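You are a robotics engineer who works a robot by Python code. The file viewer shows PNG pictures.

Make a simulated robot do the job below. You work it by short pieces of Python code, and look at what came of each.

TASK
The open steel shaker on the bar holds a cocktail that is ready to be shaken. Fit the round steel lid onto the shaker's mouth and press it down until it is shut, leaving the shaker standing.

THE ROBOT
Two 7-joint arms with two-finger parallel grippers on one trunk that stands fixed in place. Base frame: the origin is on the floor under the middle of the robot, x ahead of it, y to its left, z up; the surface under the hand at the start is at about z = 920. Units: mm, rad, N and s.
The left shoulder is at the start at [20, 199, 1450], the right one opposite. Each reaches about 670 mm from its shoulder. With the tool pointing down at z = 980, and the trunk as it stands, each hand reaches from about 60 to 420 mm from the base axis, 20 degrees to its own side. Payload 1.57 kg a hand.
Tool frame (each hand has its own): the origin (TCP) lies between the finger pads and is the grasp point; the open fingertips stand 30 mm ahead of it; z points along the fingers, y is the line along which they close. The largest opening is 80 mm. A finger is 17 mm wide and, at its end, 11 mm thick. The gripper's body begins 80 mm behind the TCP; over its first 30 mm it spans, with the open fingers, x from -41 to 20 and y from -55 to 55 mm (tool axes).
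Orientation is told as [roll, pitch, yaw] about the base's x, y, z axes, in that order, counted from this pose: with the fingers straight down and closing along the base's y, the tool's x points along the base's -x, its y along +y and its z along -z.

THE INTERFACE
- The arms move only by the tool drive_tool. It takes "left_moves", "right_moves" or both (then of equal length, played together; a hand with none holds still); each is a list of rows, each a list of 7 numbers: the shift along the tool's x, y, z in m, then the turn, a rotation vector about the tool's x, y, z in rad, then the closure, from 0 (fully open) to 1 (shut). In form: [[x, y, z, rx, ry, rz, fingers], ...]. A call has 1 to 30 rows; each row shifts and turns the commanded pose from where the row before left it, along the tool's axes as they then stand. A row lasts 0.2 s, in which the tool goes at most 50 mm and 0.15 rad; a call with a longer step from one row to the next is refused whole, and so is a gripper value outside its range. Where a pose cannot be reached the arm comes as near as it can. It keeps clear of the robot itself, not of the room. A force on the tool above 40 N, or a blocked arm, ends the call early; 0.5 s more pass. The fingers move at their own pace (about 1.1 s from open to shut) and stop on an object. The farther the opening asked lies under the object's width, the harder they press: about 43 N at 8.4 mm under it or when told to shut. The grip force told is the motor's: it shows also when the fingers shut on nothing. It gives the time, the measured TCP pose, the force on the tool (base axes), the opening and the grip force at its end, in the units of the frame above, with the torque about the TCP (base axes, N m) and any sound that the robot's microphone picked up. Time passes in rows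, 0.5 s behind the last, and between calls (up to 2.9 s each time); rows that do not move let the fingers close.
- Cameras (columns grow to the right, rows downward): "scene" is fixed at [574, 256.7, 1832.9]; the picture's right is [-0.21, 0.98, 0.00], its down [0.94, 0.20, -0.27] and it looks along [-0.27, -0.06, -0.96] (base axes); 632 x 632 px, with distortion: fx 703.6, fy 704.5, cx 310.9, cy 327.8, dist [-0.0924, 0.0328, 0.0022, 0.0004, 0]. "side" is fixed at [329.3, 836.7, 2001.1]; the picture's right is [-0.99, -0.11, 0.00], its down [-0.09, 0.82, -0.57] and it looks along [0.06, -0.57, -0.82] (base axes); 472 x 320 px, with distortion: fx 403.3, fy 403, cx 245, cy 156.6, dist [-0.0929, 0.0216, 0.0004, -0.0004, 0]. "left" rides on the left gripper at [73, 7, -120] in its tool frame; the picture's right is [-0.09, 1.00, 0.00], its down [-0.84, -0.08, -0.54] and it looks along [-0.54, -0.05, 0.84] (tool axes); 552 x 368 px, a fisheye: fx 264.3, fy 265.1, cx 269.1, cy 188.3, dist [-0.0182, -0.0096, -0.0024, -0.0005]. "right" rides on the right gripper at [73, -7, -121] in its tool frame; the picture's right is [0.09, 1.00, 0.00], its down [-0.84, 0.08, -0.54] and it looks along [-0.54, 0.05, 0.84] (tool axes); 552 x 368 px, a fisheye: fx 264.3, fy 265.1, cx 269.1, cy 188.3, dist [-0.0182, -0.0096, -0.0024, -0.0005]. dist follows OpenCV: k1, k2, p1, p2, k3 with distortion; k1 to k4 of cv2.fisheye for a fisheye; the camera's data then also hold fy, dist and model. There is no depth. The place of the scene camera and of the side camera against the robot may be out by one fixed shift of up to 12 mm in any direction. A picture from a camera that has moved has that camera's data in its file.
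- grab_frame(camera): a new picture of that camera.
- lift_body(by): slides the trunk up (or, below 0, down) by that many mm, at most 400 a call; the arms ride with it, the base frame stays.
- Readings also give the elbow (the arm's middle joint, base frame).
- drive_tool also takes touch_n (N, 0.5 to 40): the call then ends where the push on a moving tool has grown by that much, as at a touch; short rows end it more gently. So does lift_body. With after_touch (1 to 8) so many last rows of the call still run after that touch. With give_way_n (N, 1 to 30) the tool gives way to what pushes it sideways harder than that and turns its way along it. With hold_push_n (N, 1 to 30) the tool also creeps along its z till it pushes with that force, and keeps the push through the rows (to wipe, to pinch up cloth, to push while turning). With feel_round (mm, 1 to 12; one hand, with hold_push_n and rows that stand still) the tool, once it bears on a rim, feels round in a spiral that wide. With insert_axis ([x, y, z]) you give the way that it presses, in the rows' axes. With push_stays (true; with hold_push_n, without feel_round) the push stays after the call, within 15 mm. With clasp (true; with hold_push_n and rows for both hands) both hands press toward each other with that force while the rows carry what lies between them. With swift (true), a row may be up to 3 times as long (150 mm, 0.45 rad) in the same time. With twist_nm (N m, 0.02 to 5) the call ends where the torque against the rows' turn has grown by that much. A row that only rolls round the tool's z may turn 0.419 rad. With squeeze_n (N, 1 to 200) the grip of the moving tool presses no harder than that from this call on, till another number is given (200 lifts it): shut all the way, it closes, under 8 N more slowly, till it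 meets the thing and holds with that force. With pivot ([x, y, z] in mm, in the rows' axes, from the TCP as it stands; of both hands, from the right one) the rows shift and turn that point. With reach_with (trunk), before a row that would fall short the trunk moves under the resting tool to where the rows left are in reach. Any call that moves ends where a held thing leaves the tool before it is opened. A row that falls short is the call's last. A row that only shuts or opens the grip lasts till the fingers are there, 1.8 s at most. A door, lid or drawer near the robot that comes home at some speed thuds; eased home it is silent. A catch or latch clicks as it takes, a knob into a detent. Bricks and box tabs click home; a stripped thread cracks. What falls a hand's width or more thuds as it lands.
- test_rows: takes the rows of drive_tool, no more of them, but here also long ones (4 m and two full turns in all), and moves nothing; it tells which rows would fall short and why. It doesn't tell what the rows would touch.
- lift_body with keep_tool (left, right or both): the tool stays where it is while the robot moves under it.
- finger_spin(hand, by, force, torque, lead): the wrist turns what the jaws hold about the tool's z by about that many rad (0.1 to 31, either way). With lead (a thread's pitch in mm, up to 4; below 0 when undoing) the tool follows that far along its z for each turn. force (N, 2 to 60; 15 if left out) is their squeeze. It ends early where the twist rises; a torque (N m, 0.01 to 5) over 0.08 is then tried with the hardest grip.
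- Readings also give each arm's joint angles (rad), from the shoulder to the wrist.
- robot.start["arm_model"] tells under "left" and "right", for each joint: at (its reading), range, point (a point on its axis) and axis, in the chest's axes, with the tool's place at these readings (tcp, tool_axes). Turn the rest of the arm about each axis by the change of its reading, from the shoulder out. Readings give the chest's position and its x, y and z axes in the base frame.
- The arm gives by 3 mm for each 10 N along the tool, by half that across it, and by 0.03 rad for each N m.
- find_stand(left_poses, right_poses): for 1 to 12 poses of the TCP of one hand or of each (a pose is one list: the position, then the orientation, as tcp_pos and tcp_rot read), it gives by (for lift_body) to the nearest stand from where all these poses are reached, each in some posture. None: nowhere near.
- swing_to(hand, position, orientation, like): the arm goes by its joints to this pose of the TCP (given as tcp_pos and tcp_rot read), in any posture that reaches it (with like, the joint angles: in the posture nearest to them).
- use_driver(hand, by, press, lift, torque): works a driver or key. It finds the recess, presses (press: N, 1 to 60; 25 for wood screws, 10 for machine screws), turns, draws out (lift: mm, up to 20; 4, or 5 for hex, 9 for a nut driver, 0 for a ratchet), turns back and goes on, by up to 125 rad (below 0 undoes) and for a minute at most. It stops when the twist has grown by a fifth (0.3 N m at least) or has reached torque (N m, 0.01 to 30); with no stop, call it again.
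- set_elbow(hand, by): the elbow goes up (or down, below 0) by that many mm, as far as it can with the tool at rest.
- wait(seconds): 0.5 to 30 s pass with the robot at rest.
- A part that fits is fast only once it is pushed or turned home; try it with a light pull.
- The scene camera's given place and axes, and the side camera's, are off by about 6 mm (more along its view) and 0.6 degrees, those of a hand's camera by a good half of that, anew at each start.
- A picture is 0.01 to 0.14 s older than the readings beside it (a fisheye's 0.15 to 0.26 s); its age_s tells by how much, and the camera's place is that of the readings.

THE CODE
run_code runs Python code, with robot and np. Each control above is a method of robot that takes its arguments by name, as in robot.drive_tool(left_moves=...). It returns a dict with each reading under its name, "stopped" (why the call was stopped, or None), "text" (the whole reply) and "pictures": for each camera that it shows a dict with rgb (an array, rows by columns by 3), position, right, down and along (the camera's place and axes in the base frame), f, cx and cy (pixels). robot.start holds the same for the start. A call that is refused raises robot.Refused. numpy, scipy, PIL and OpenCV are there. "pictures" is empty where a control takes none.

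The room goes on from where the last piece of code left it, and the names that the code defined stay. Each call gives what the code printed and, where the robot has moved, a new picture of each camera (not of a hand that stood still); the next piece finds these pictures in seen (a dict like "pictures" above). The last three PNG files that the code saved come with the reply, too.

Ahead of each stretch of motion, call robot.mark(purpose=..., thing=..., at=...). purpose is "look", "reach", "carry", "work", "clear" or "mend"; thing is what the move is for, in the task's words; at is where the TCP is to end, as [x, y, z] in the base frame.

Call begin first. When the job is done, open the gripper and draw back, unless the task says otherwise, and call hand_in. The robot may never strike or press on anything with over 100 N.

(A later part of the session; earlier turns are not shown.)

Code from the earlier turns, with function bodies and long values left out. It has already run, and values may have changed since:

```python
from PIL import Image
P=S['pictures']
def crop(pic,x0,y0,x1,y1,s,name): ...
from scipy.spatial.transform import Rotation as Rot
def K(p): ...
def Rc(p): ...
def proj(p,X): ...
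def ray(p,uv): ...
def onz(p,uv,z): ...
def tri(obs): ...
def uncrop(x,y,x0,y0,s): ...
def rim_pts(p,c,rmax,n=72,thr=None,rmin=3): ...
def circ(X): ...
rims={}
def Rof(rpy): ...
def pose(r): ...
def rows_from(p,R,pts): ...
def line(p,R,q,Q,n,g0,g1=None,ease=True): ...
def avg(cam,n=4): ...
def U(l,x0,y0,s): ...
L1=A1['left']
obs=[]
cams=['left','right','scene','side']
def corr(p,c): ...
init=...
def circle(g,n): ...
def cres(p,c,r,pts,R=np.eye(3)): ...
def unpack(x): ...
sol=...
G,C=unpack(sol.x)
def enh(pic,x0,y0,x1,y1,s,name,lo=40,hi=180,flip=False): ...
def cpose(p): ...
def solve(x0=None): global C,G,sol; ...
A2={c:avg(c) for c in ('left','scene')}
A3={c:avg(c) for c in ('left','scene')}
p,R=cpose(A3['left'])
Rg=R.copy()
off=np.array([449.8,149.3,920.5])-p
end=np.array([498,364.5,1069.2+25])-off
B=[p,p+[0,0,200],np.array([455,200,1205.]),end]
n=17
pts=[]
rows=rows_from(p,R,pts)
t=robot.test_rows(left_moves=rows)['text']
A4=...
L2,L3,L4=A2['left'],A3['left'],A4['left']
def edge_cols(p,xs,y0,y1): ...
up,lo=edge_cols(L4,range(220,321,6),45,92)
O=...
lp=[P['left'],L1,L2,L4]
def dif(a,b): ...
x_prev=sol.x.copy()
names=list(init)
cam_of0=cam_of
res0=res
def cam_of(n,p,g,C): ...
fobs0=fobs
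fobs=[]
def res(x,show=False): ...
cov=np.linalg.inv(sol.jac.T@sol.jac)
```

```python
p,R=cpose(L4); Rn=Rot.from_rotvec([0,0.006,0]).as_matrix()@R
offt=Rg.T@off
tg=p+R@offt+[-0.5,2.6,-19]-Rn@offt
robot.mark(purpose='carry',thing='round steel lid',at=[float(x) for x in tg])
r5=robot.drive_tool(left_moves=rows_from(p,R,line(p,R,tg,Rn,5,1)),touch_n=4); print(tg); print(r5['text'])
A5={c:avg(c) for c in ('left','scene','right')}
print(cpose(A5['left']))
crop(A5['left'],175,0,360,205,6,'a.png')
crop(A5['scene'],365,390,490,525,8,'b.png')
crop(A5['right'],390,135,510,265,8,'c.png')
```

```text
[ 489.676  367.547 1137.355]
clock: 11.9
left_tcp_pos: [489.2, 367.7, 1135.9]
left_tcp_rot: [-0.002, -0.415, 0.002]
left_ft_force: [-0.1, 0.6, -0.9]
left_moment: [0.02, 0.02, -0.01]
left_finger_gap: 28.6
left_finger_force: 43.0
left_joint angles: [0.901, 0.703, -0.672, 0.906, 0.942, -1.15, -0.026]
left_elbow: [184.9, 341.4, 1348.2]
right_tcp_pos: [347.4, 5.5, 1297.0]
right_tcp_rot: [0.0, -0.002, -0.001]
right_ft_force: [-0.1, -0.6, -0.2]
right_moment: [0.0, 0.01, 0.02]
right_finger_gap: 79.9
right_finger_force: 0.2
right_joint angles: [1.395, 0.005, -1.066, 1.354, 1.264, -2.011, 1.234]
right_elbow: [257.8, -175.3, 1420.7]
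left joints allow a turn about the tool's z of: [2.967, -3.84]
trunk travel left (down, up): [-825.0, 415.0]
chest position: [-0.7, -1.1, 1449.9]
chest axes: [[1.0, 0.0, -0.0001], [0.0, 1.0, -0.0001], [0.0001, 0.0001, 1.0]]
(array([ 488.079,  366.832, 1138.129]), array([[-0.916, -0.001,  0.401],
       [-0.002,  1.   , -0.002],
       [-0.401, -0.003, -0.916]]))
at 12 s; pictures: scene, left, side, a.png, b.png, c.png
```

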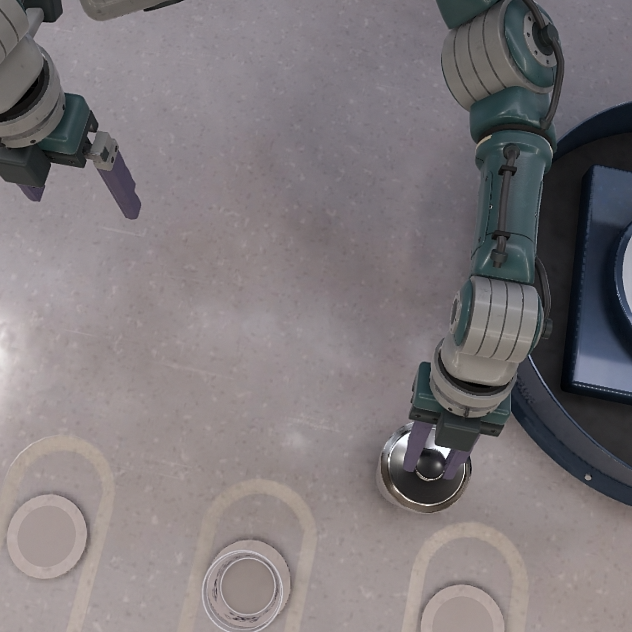

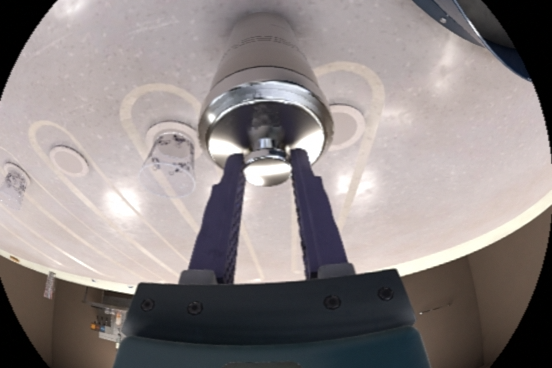

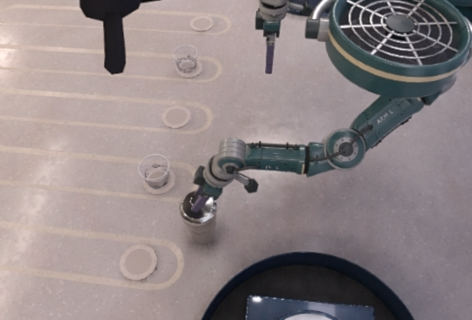

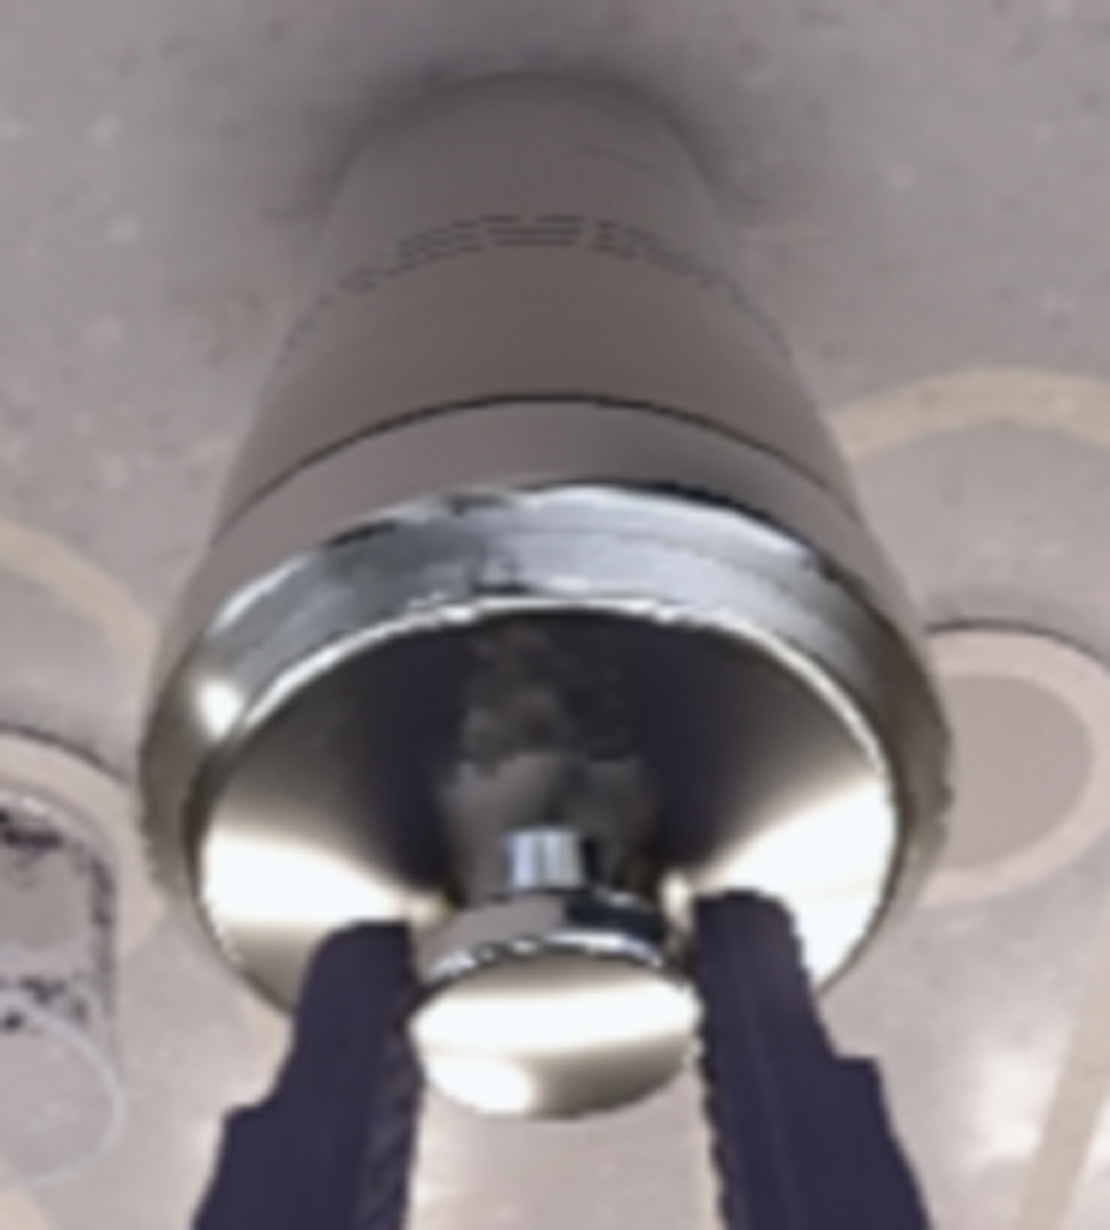

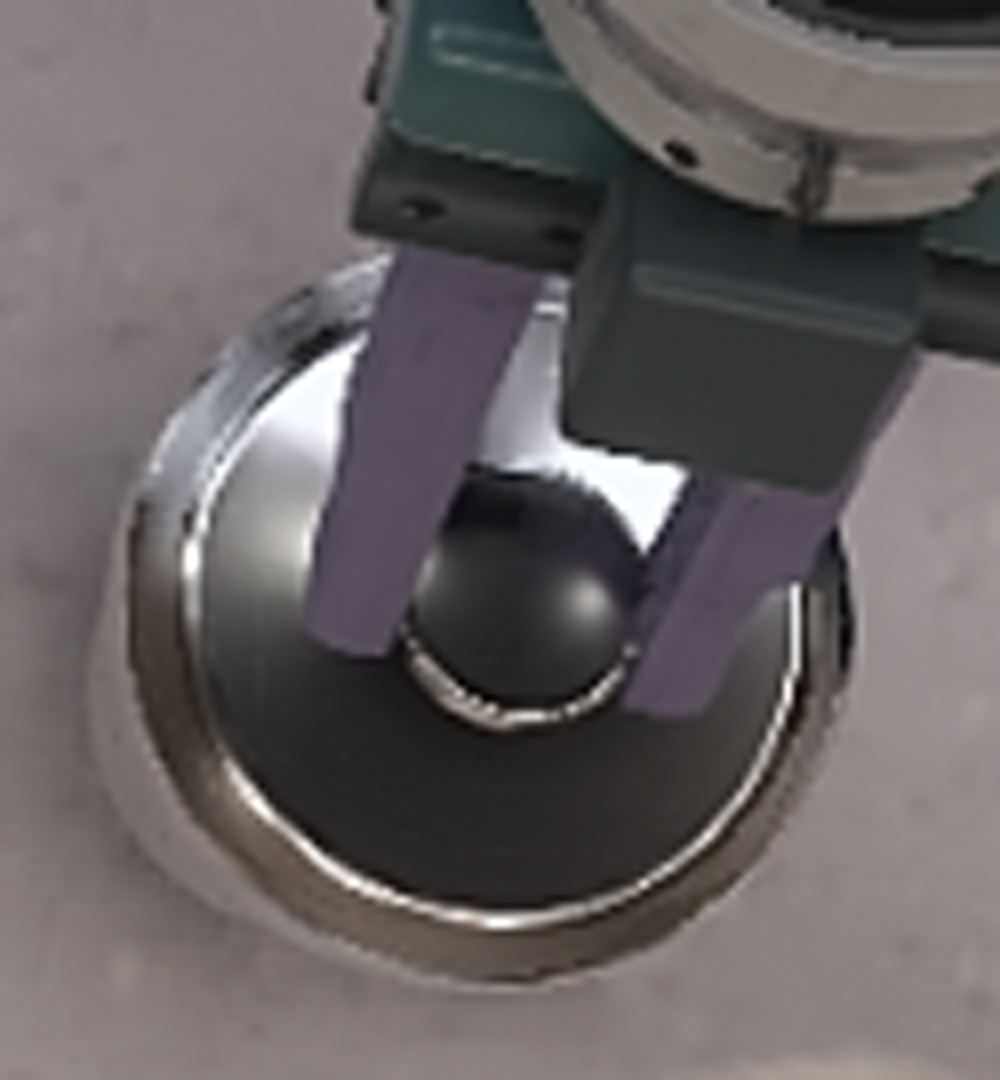

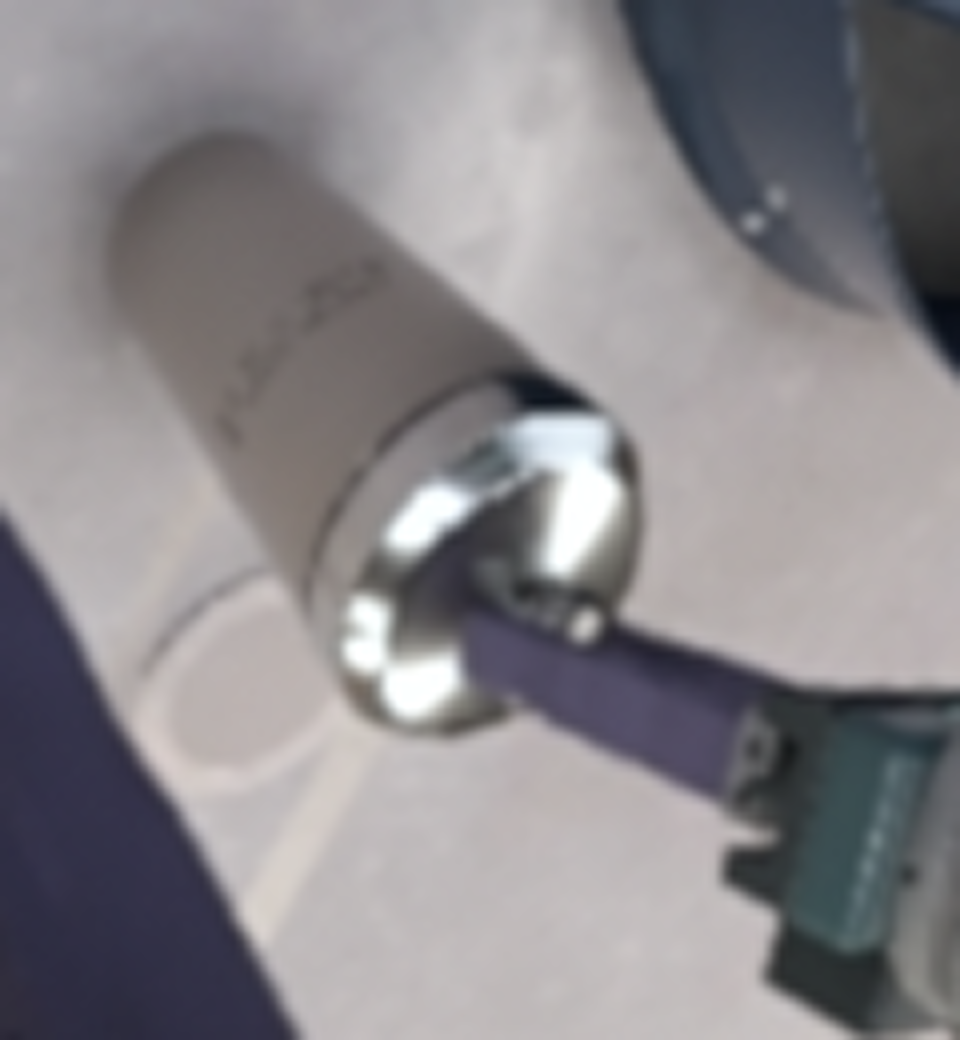

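```python
ps=cam_of('scene',A5['scene'],G,C)
sh5=U([(320,357),(250,428),(200,520),(192,610),(208,720),(255,808),(335,873),(415,908),(490,921),(580,912),(660,877),(735,805),(780,720),(797,620)],365,390,8)
sk5=U([(375,260),(265,320),(180,415),(135,510),(126,600),(152,735),(210,840),(295,920),(400,970),(500,984),(620,967),(715,905),(795,810),(843,700),(855,610)],365,390,8)
c1=circ(onz(ps,sh5,G['sh_z']+G['hz']-19))[0];c2=circ(onz(ps,sk5,G['sk_z']+G['hz']-19))[0]
c0=circ(onz(ps,rims['scene'],G['rim_in_z']))[0]
print(c1,c2,c0,G['sx'],G['sy'])
e=np.array([G['sx'],G['sy']])-(c1[:2]+c2[:2])/2; print(e)
if np.linalg.norm(e)<1.5:
    p=(cpose(A5['left'])[0]+pose(r5)[0])/2; R=Rn
    pts=[(p+[*(e*.7*min(1,i/1)),-2.0*i],R,1) for i in range(1,16)]
    robot.mark(purpose='carry',thing='round steel lid',at=[float(x) for x in p+[0,0,-20]])
    r6=robot.drive_tool(left_moves=rows_from(p,R,pts),touch_n=4); print(r6['text'])
    A6={c:avg(c) for c in ('left','scene','right')}
    print(cpose(A6['left']))
    crop(A6['left'],175,0,360,205,6,'a.png')
    crop(A6['scene'],365,390,490,525,8,'b.png')
    crop(A6['right'],390,135,510,265,8,'c.png')
```

```text
[497.3 366.8  39.3] [496.3 367.5  47.6] [497.1 366.8  44.1] 497.1606323853808 366.82894903689794
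[ 0.361 -0.321]
clock: 14.7
left_tcp_pos: [489.4, 368.0, 1118.3]
left_tcp_rot: [-0.002, -0.415, 0.002]
left_ft_force: [-1.2, -0.6, 0.3]
left_moment: [0.05, 0.0, 0.0]
left_finger_gap: 28.6
left_finger_force: 43.4
left_joint angles: [0.897, 0.665, -0.672, 0.822, 0.939, -1.094, -0.066]
left_elbow: [188.4, 335.2, 1342.5]
right_tcp_pos: [347.4, 5.5, 1297.0]
right_tcp_rot: [0.0, -0.002, -0.001]
right_ft_force: [-0.4, 0.3, -0.2]
right_moment: [-0.01, -0.01, -0.02]
right_finger_gap: 79.9
right_finger_force: 0.2
right_joint angles: [1.395, 0.005, -1.066, 1.354, 1.264, -2.011, 1.234]
right_elbow: [257.8, -175.3, 1420.7]
left joints allow a turn about the tool's z of: [2.967, -3.84]
trunk travel left (down, up): [-825.0, 415.0]
chest position: [-0.7, -1.1, 1449.9]
chest axes: [[1.0, 0.0, 0.0], [0.0, 1.0, 0.0], [0.0, 0.0, 1.0]]
stopped in row 11 (left hand): the force on the tool changed by as much as was asked; the commanded pose now lies on the row's line, as far along as the tool got
(array([ 490.928,  367.447, 1120.897]), array([[-0.916, -0.002,  0.401],
       [-0.003,  1.   , -0.002],
       [-0.401, -0.003, -0.916]]))
at 15 s; pictures: scene, left, side, a.png, b.png, c.png
```

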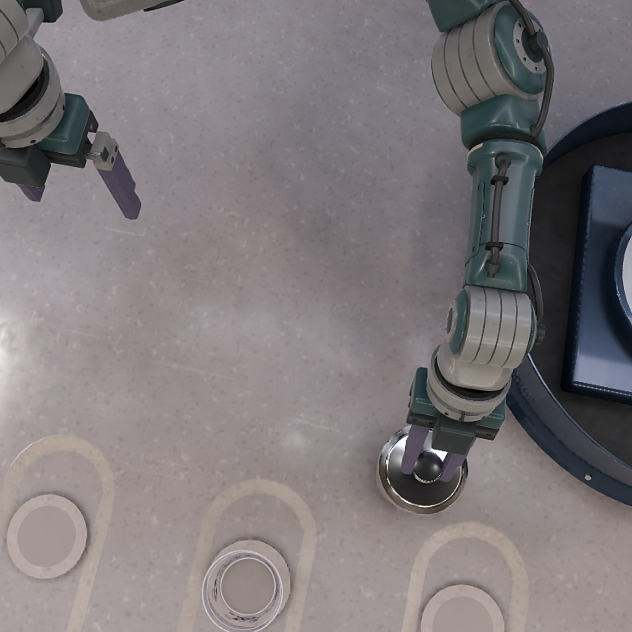

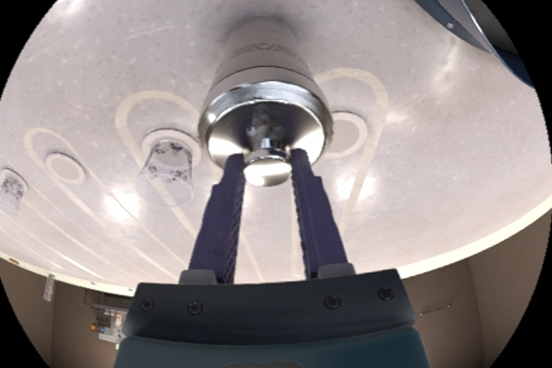

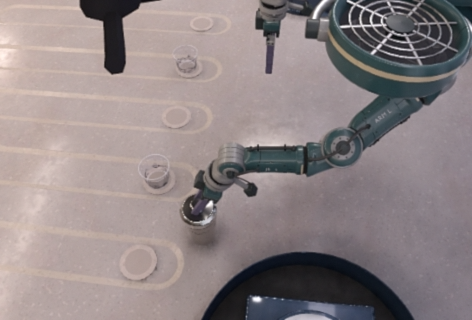

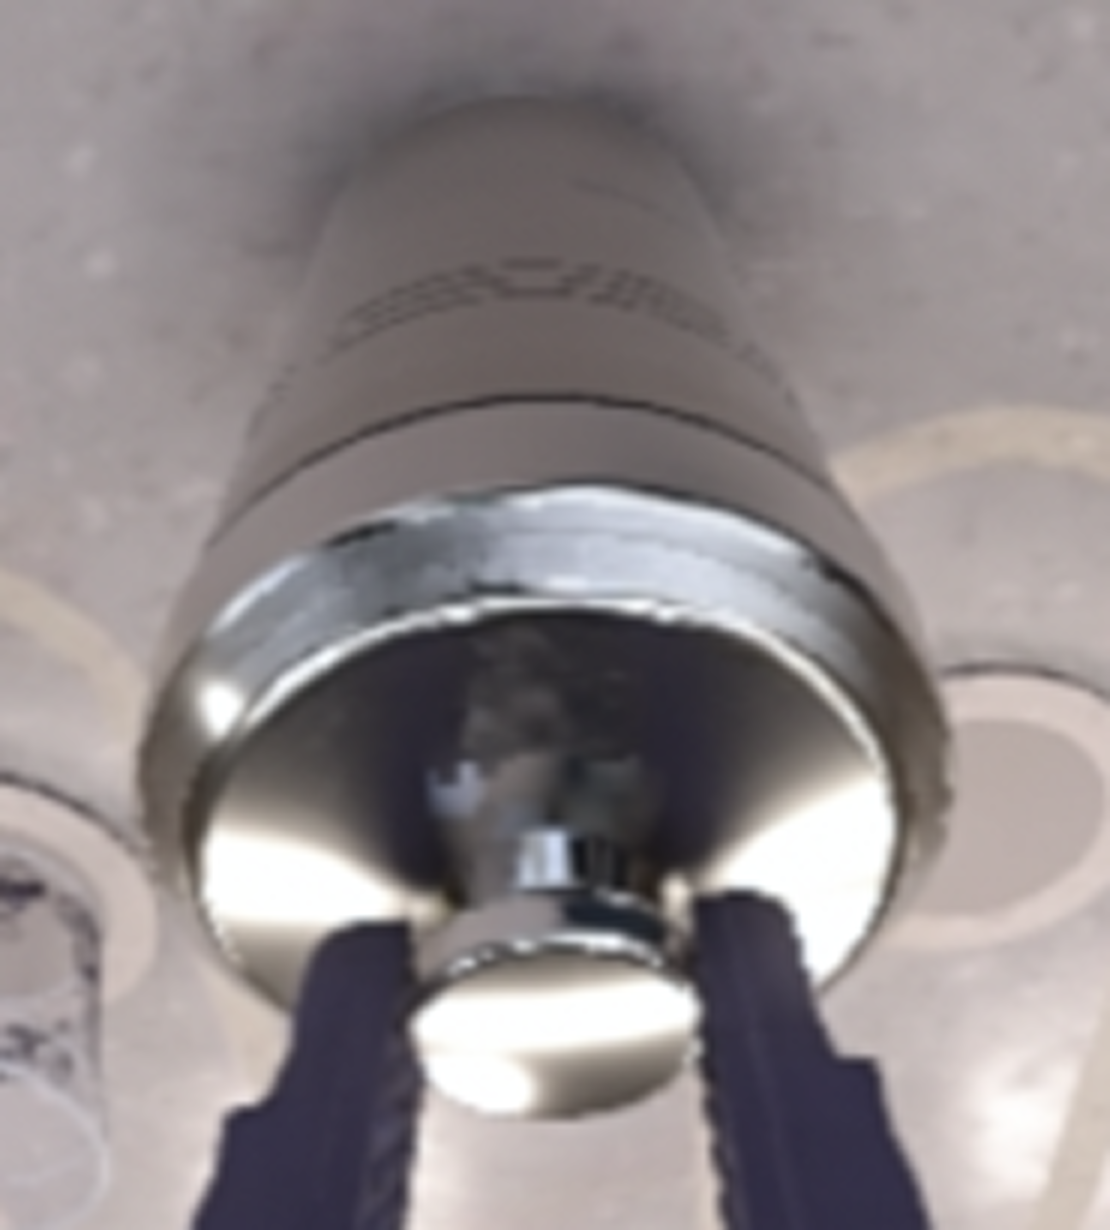

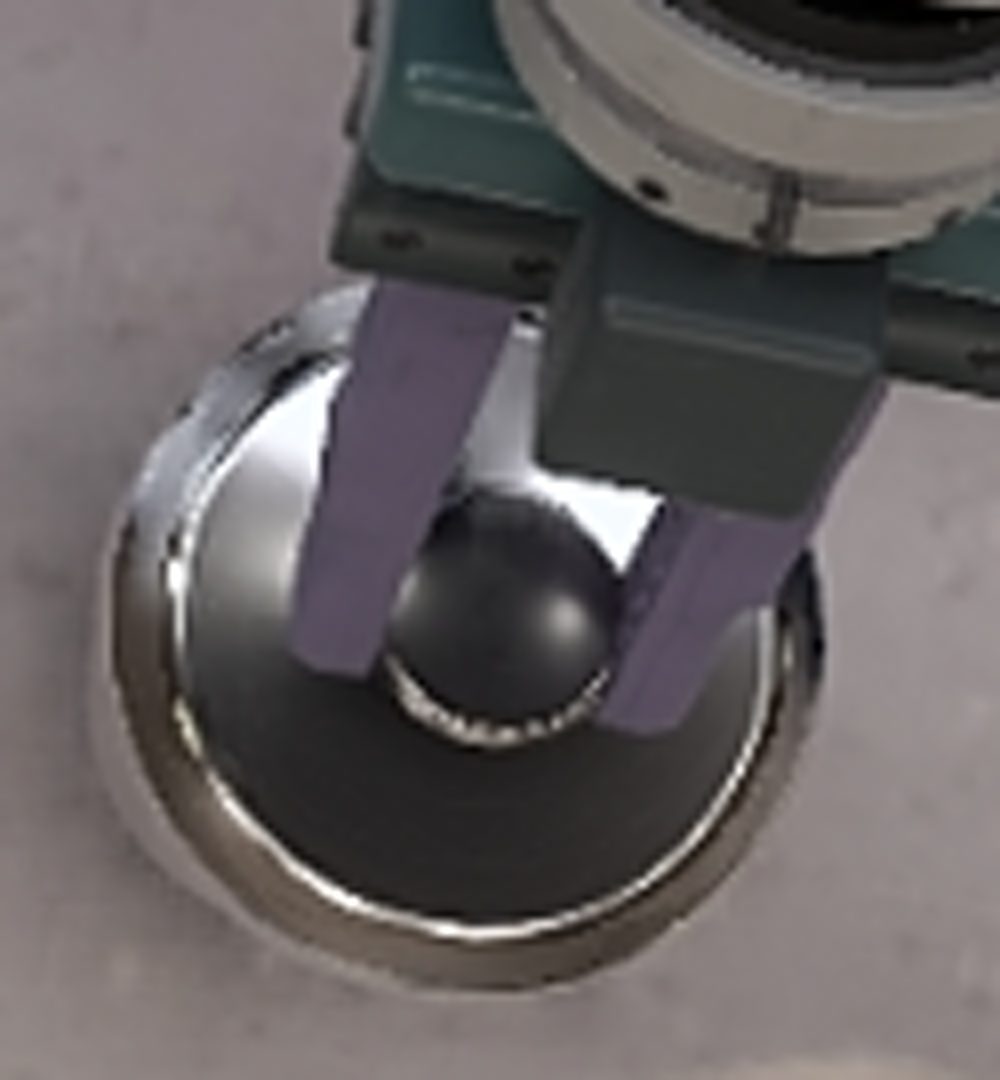

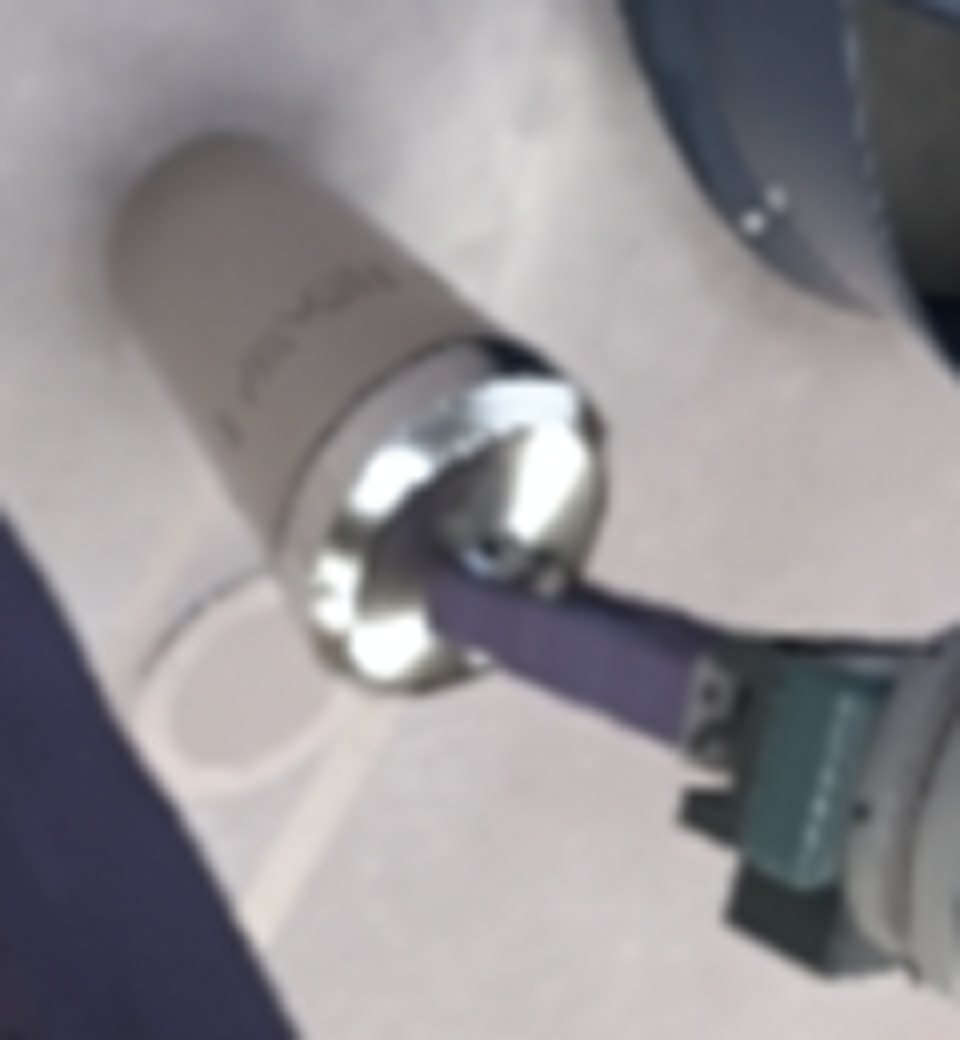

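```python
p=(cpose(A6['left'])[0]+pose(r6)[0])/2; R=Rn
d=np.array([1.1,0,-8.0])
pts=[(p+d*i/6,R,1) for i in range(1,7)]+[(p+d,R,1)]*3
robot.mark(purpose='work',thing='round steel lid',at=[float(x) for x in p+[0,0,-2]])
r7=robot.drive_tool(left_moves=rows_from(p,R,pts),touch_n=35); print(r7['text'])
A7={c:avg(c) for c in ('left','scene','right')}
print(cpose(A7['left']))
crop(A7['left'],175,0,360,205,6,'a.png')
crop(A7['scene'],365,390,490,525,8,'b.png')
crop(A7['right'],390,135,510,265,8,'c.png')
```

```text
clock: 16.6
left_tcp_pos: [491.1, 367.8, 1118.9]
left_tcp_rot: [-0.005, -0.416, 0.003]
left_ft_force: [-3.9, -0.7, 16.6]
left_mean force: [-4.51, -1.32, 15.01]
left_moment: [-0.05, 0.17, 0.03]
left_finger_gap: 28.6
left_finger_force: 42.8
left_joint angles: [0.902, 0.654, -0.67, 0.798, 0.941, -1.086, -0.08]
left_elbow: [188.7, 333.5, 1340.5]
right_tcp_pos: [347.9, 6.0, 1297.1]
right_tcp_rot: [0.0, -0.003, -0.001]
right_ft_force: [0.5, -0.6, 0.1]
right_mean force: [-0.24, 0.07, 0.0]
right_moment: [0.03, 0.0, 0.04]
right_finger_gap: 79.9
right_finger_force: 0.1
right_joint angles: [1.395, 0.005, -1.066, 1.354, 1.262, -2.011, 1.234]
right_elbow: [257.8, -175.3, 1420.7]
left joints allow a turn about the tool's z of: [2.967, -3.665]
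trunk travel left (down, up): [-825.0, 415.0]
chest position: [-0.4, -0.7, 1450.0]
chest axes: [[1.0, 0.0, 0.0008], [0.0, 1.0, 0.0009], [-0.0008, -0.0009, 1.0]]
heard: snap
(array([ 493.39 ,  369.397, 1121.35 ]), array([[-0.915, -0.001,  0.403],
       [-0.003,  1.   , -0.004],
       [-0.403, -0.005, -0.915]]))
at 17 s; pictures: scene, side, a.png, b.png, c.png
```

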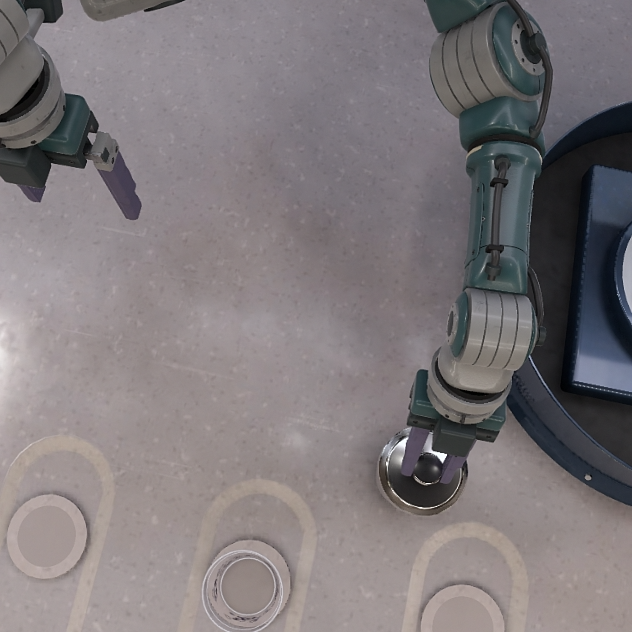

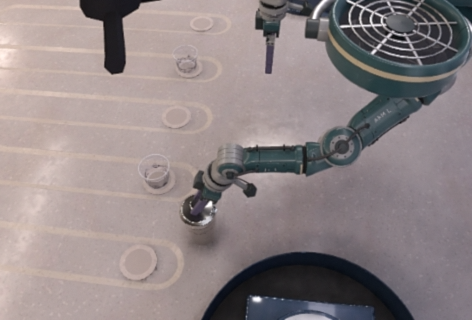

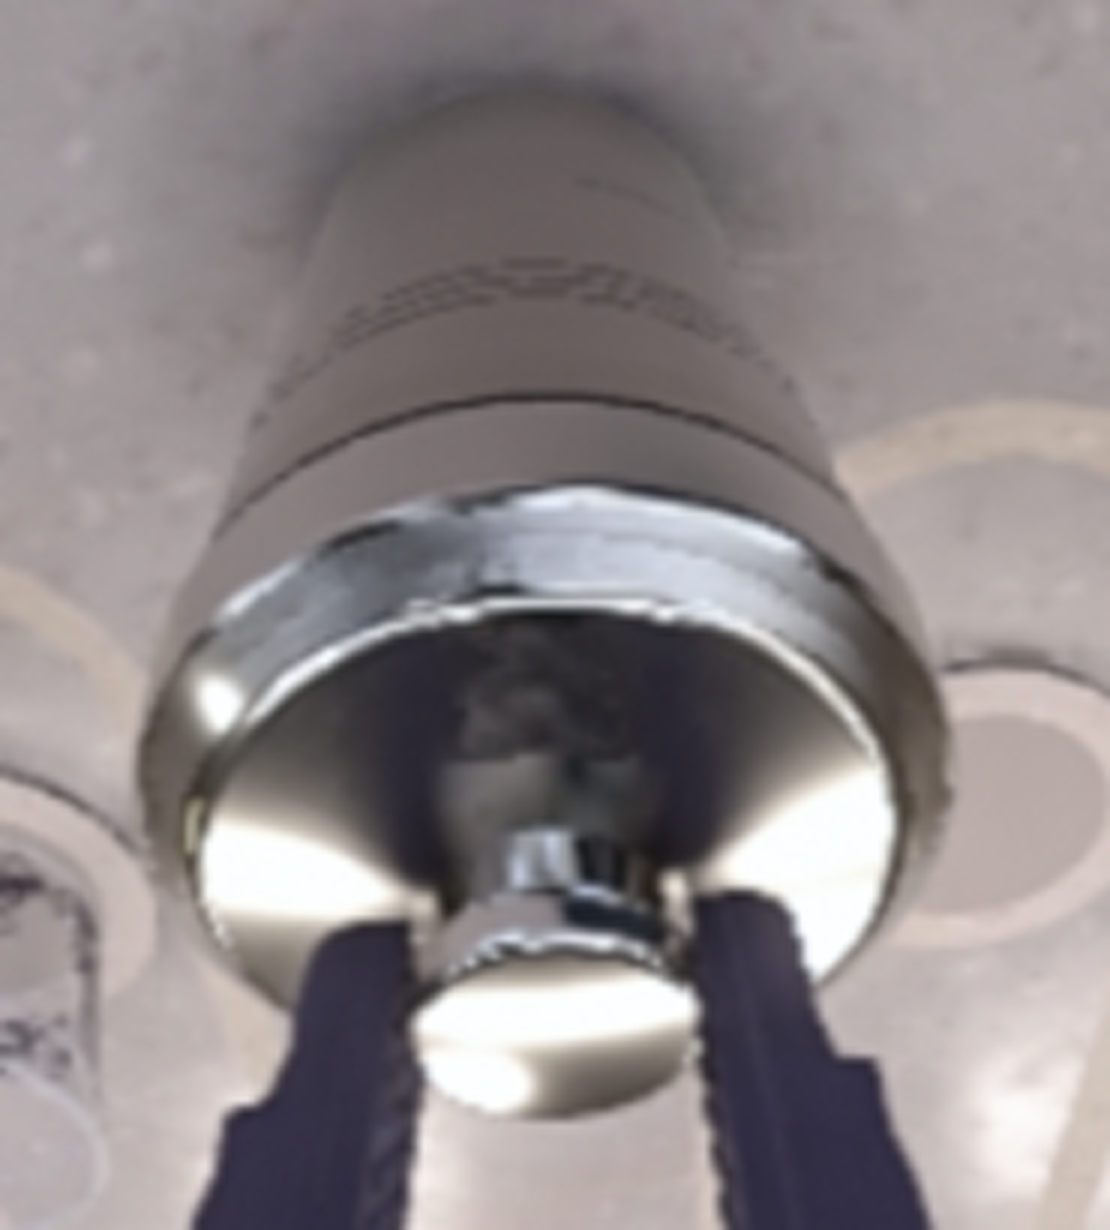

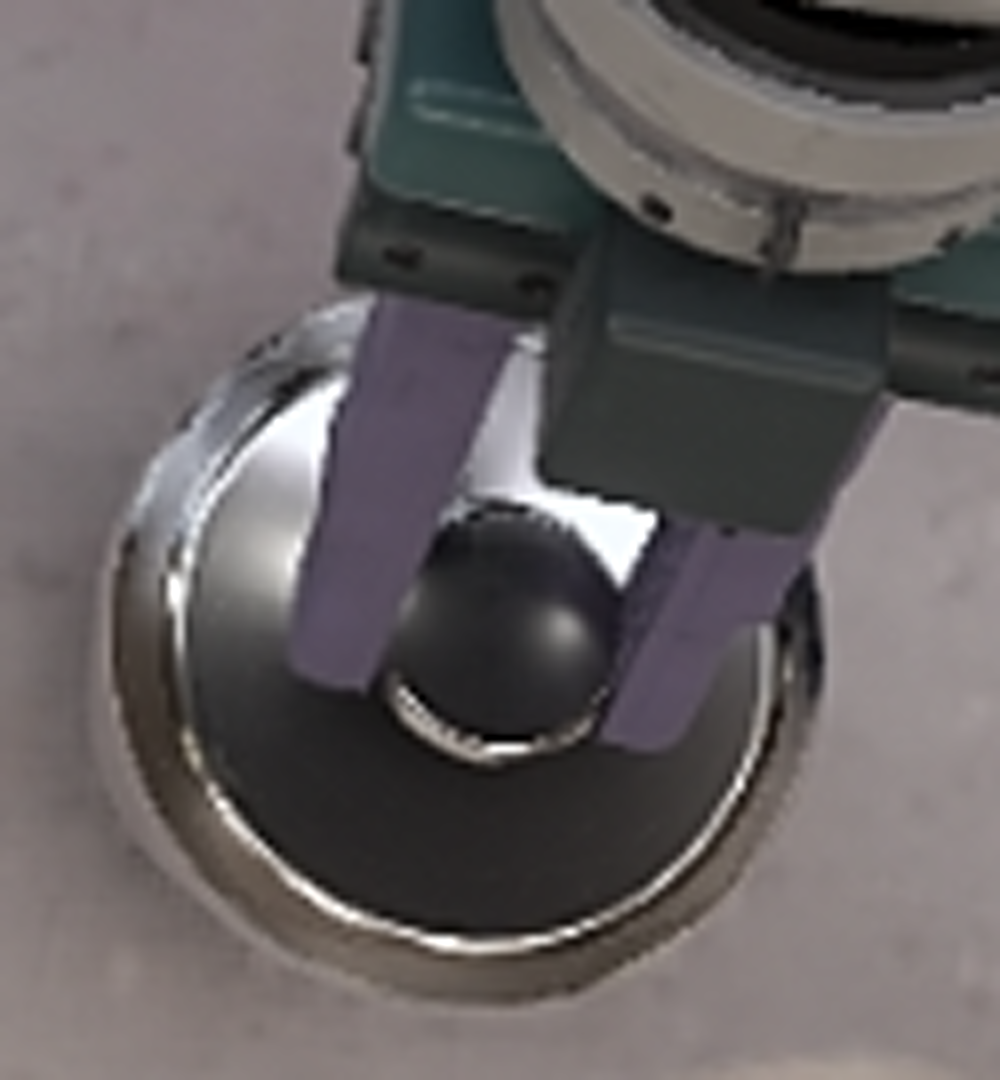

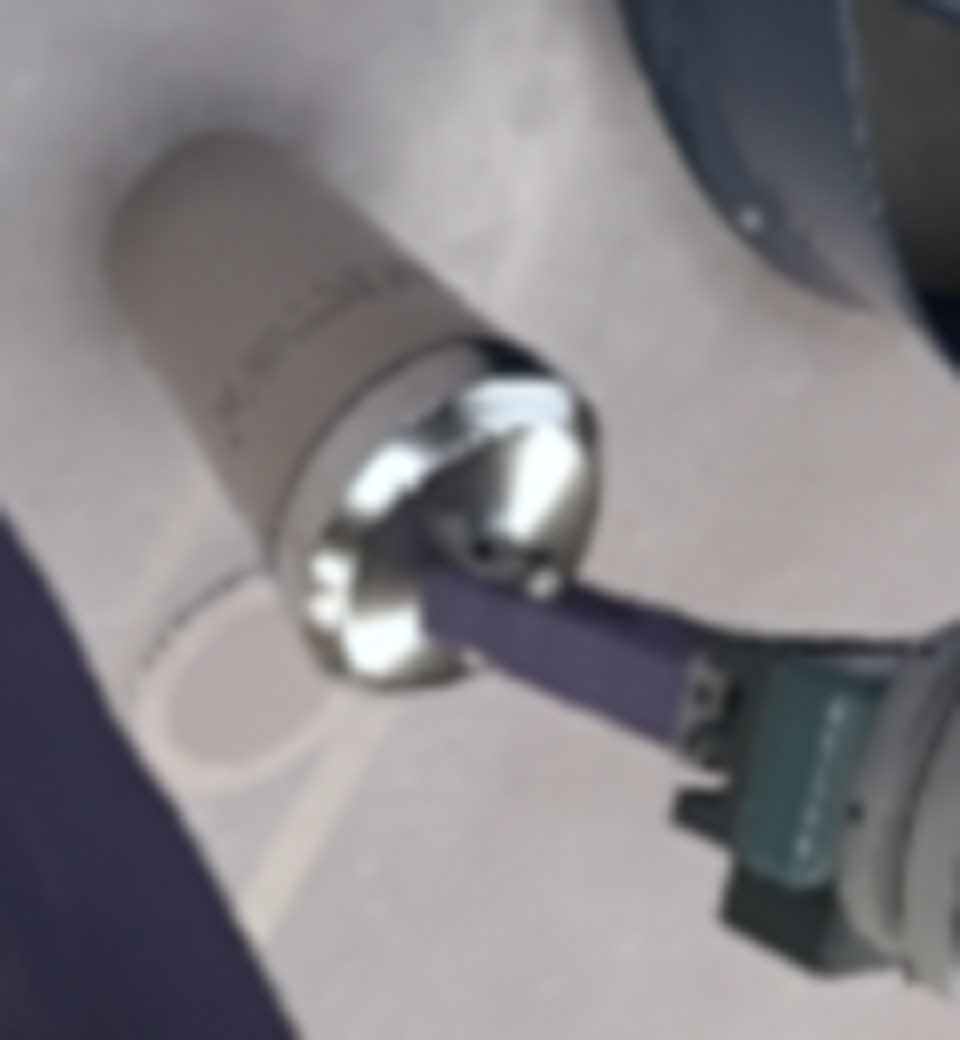

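```python
pc=p+d; d2=np.array([-1.4,0,10.2])
pts=[(pc+d2*i/5,R,1) for i in range(1,6)]+[(pc+d2,R,1)]*4
robot.mark(purpose='work',thing='round steel lid',at=[float(x) for x in pc+d2])
r8=robot.drive_tool(left_moves=rows_from(pc,R,pts)); print(r8['text'])
A8={c:avg(c) for c in ('left','scene','right')}
print(cpose(A8['left']))
Image.fromarray(np.hstack([enh(A['left'],235,5,295,90,8,'a.png',50,150) for A in (A6,A7,A8)])).save('a.png')
crop(A8['scene'],365,390,490,525,8,'b.png')
crop(A8['right'],390,135,510,265,8,'c.png')
```

```text
clock: 18.5
left_tcp_pos: [487.3, 369.0, 1122.0]
left_tcp_rot: [-0.002, -0.413, 0.002]
left_ft_force: [-0.9, 0.3, -3.9]
left_mean force: [0.01, -0.15, -4.6]
left_moment: [0.01, 0.03, -0.01]
left_finger_gap: 28.6
left_finger_force: 43.0
left_joint angles: [0.888, 0.675, -0.668, 0.848, 0.937, -1.107, -0.056]
left_elbow: [186.5, 336.2, 1343.4]
right_tcp_pos: [347.2, 5.3, 1297.1]
right_tcp_rot: [-0.002, -0.002, -0.001]
right_ft_force: [0.2, 0.4, 0.4]
right_mean force: [-0.03, -0.04, 0.05]
right_moment: [0.01, -0.02, 0.03]
right_finger_gap: 79.9
right_finger_force: 0.2
right_joint angles: [1.395, 0.005, -1.066, 1.354, 1.264, -2.012, 1.234]
right_elbow: [257.8, -175.3, 1420.7]
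left joints allow a turn about the tool's z of: [2.967, -3.84]
trunk travel left (down, up): [-825.0, 415.0]
chest position: [-0.9, -1.2, 1449.9]
chest axes: [[1.0, 0.0, -0.0004], [0.0, 1.0, -0.0003], [0.0004, 0.0003, 1.0]]
(array([ 487.876,  368.229, 1122.566]), array([[-0.917, -0.003,  0.399],
       [-0.003,  1.   , -0.001],
       [-0.399, -0.002, -0.917]]))
at 19 s; pictures: scene, left, side, a.png, b.png, c.png
```

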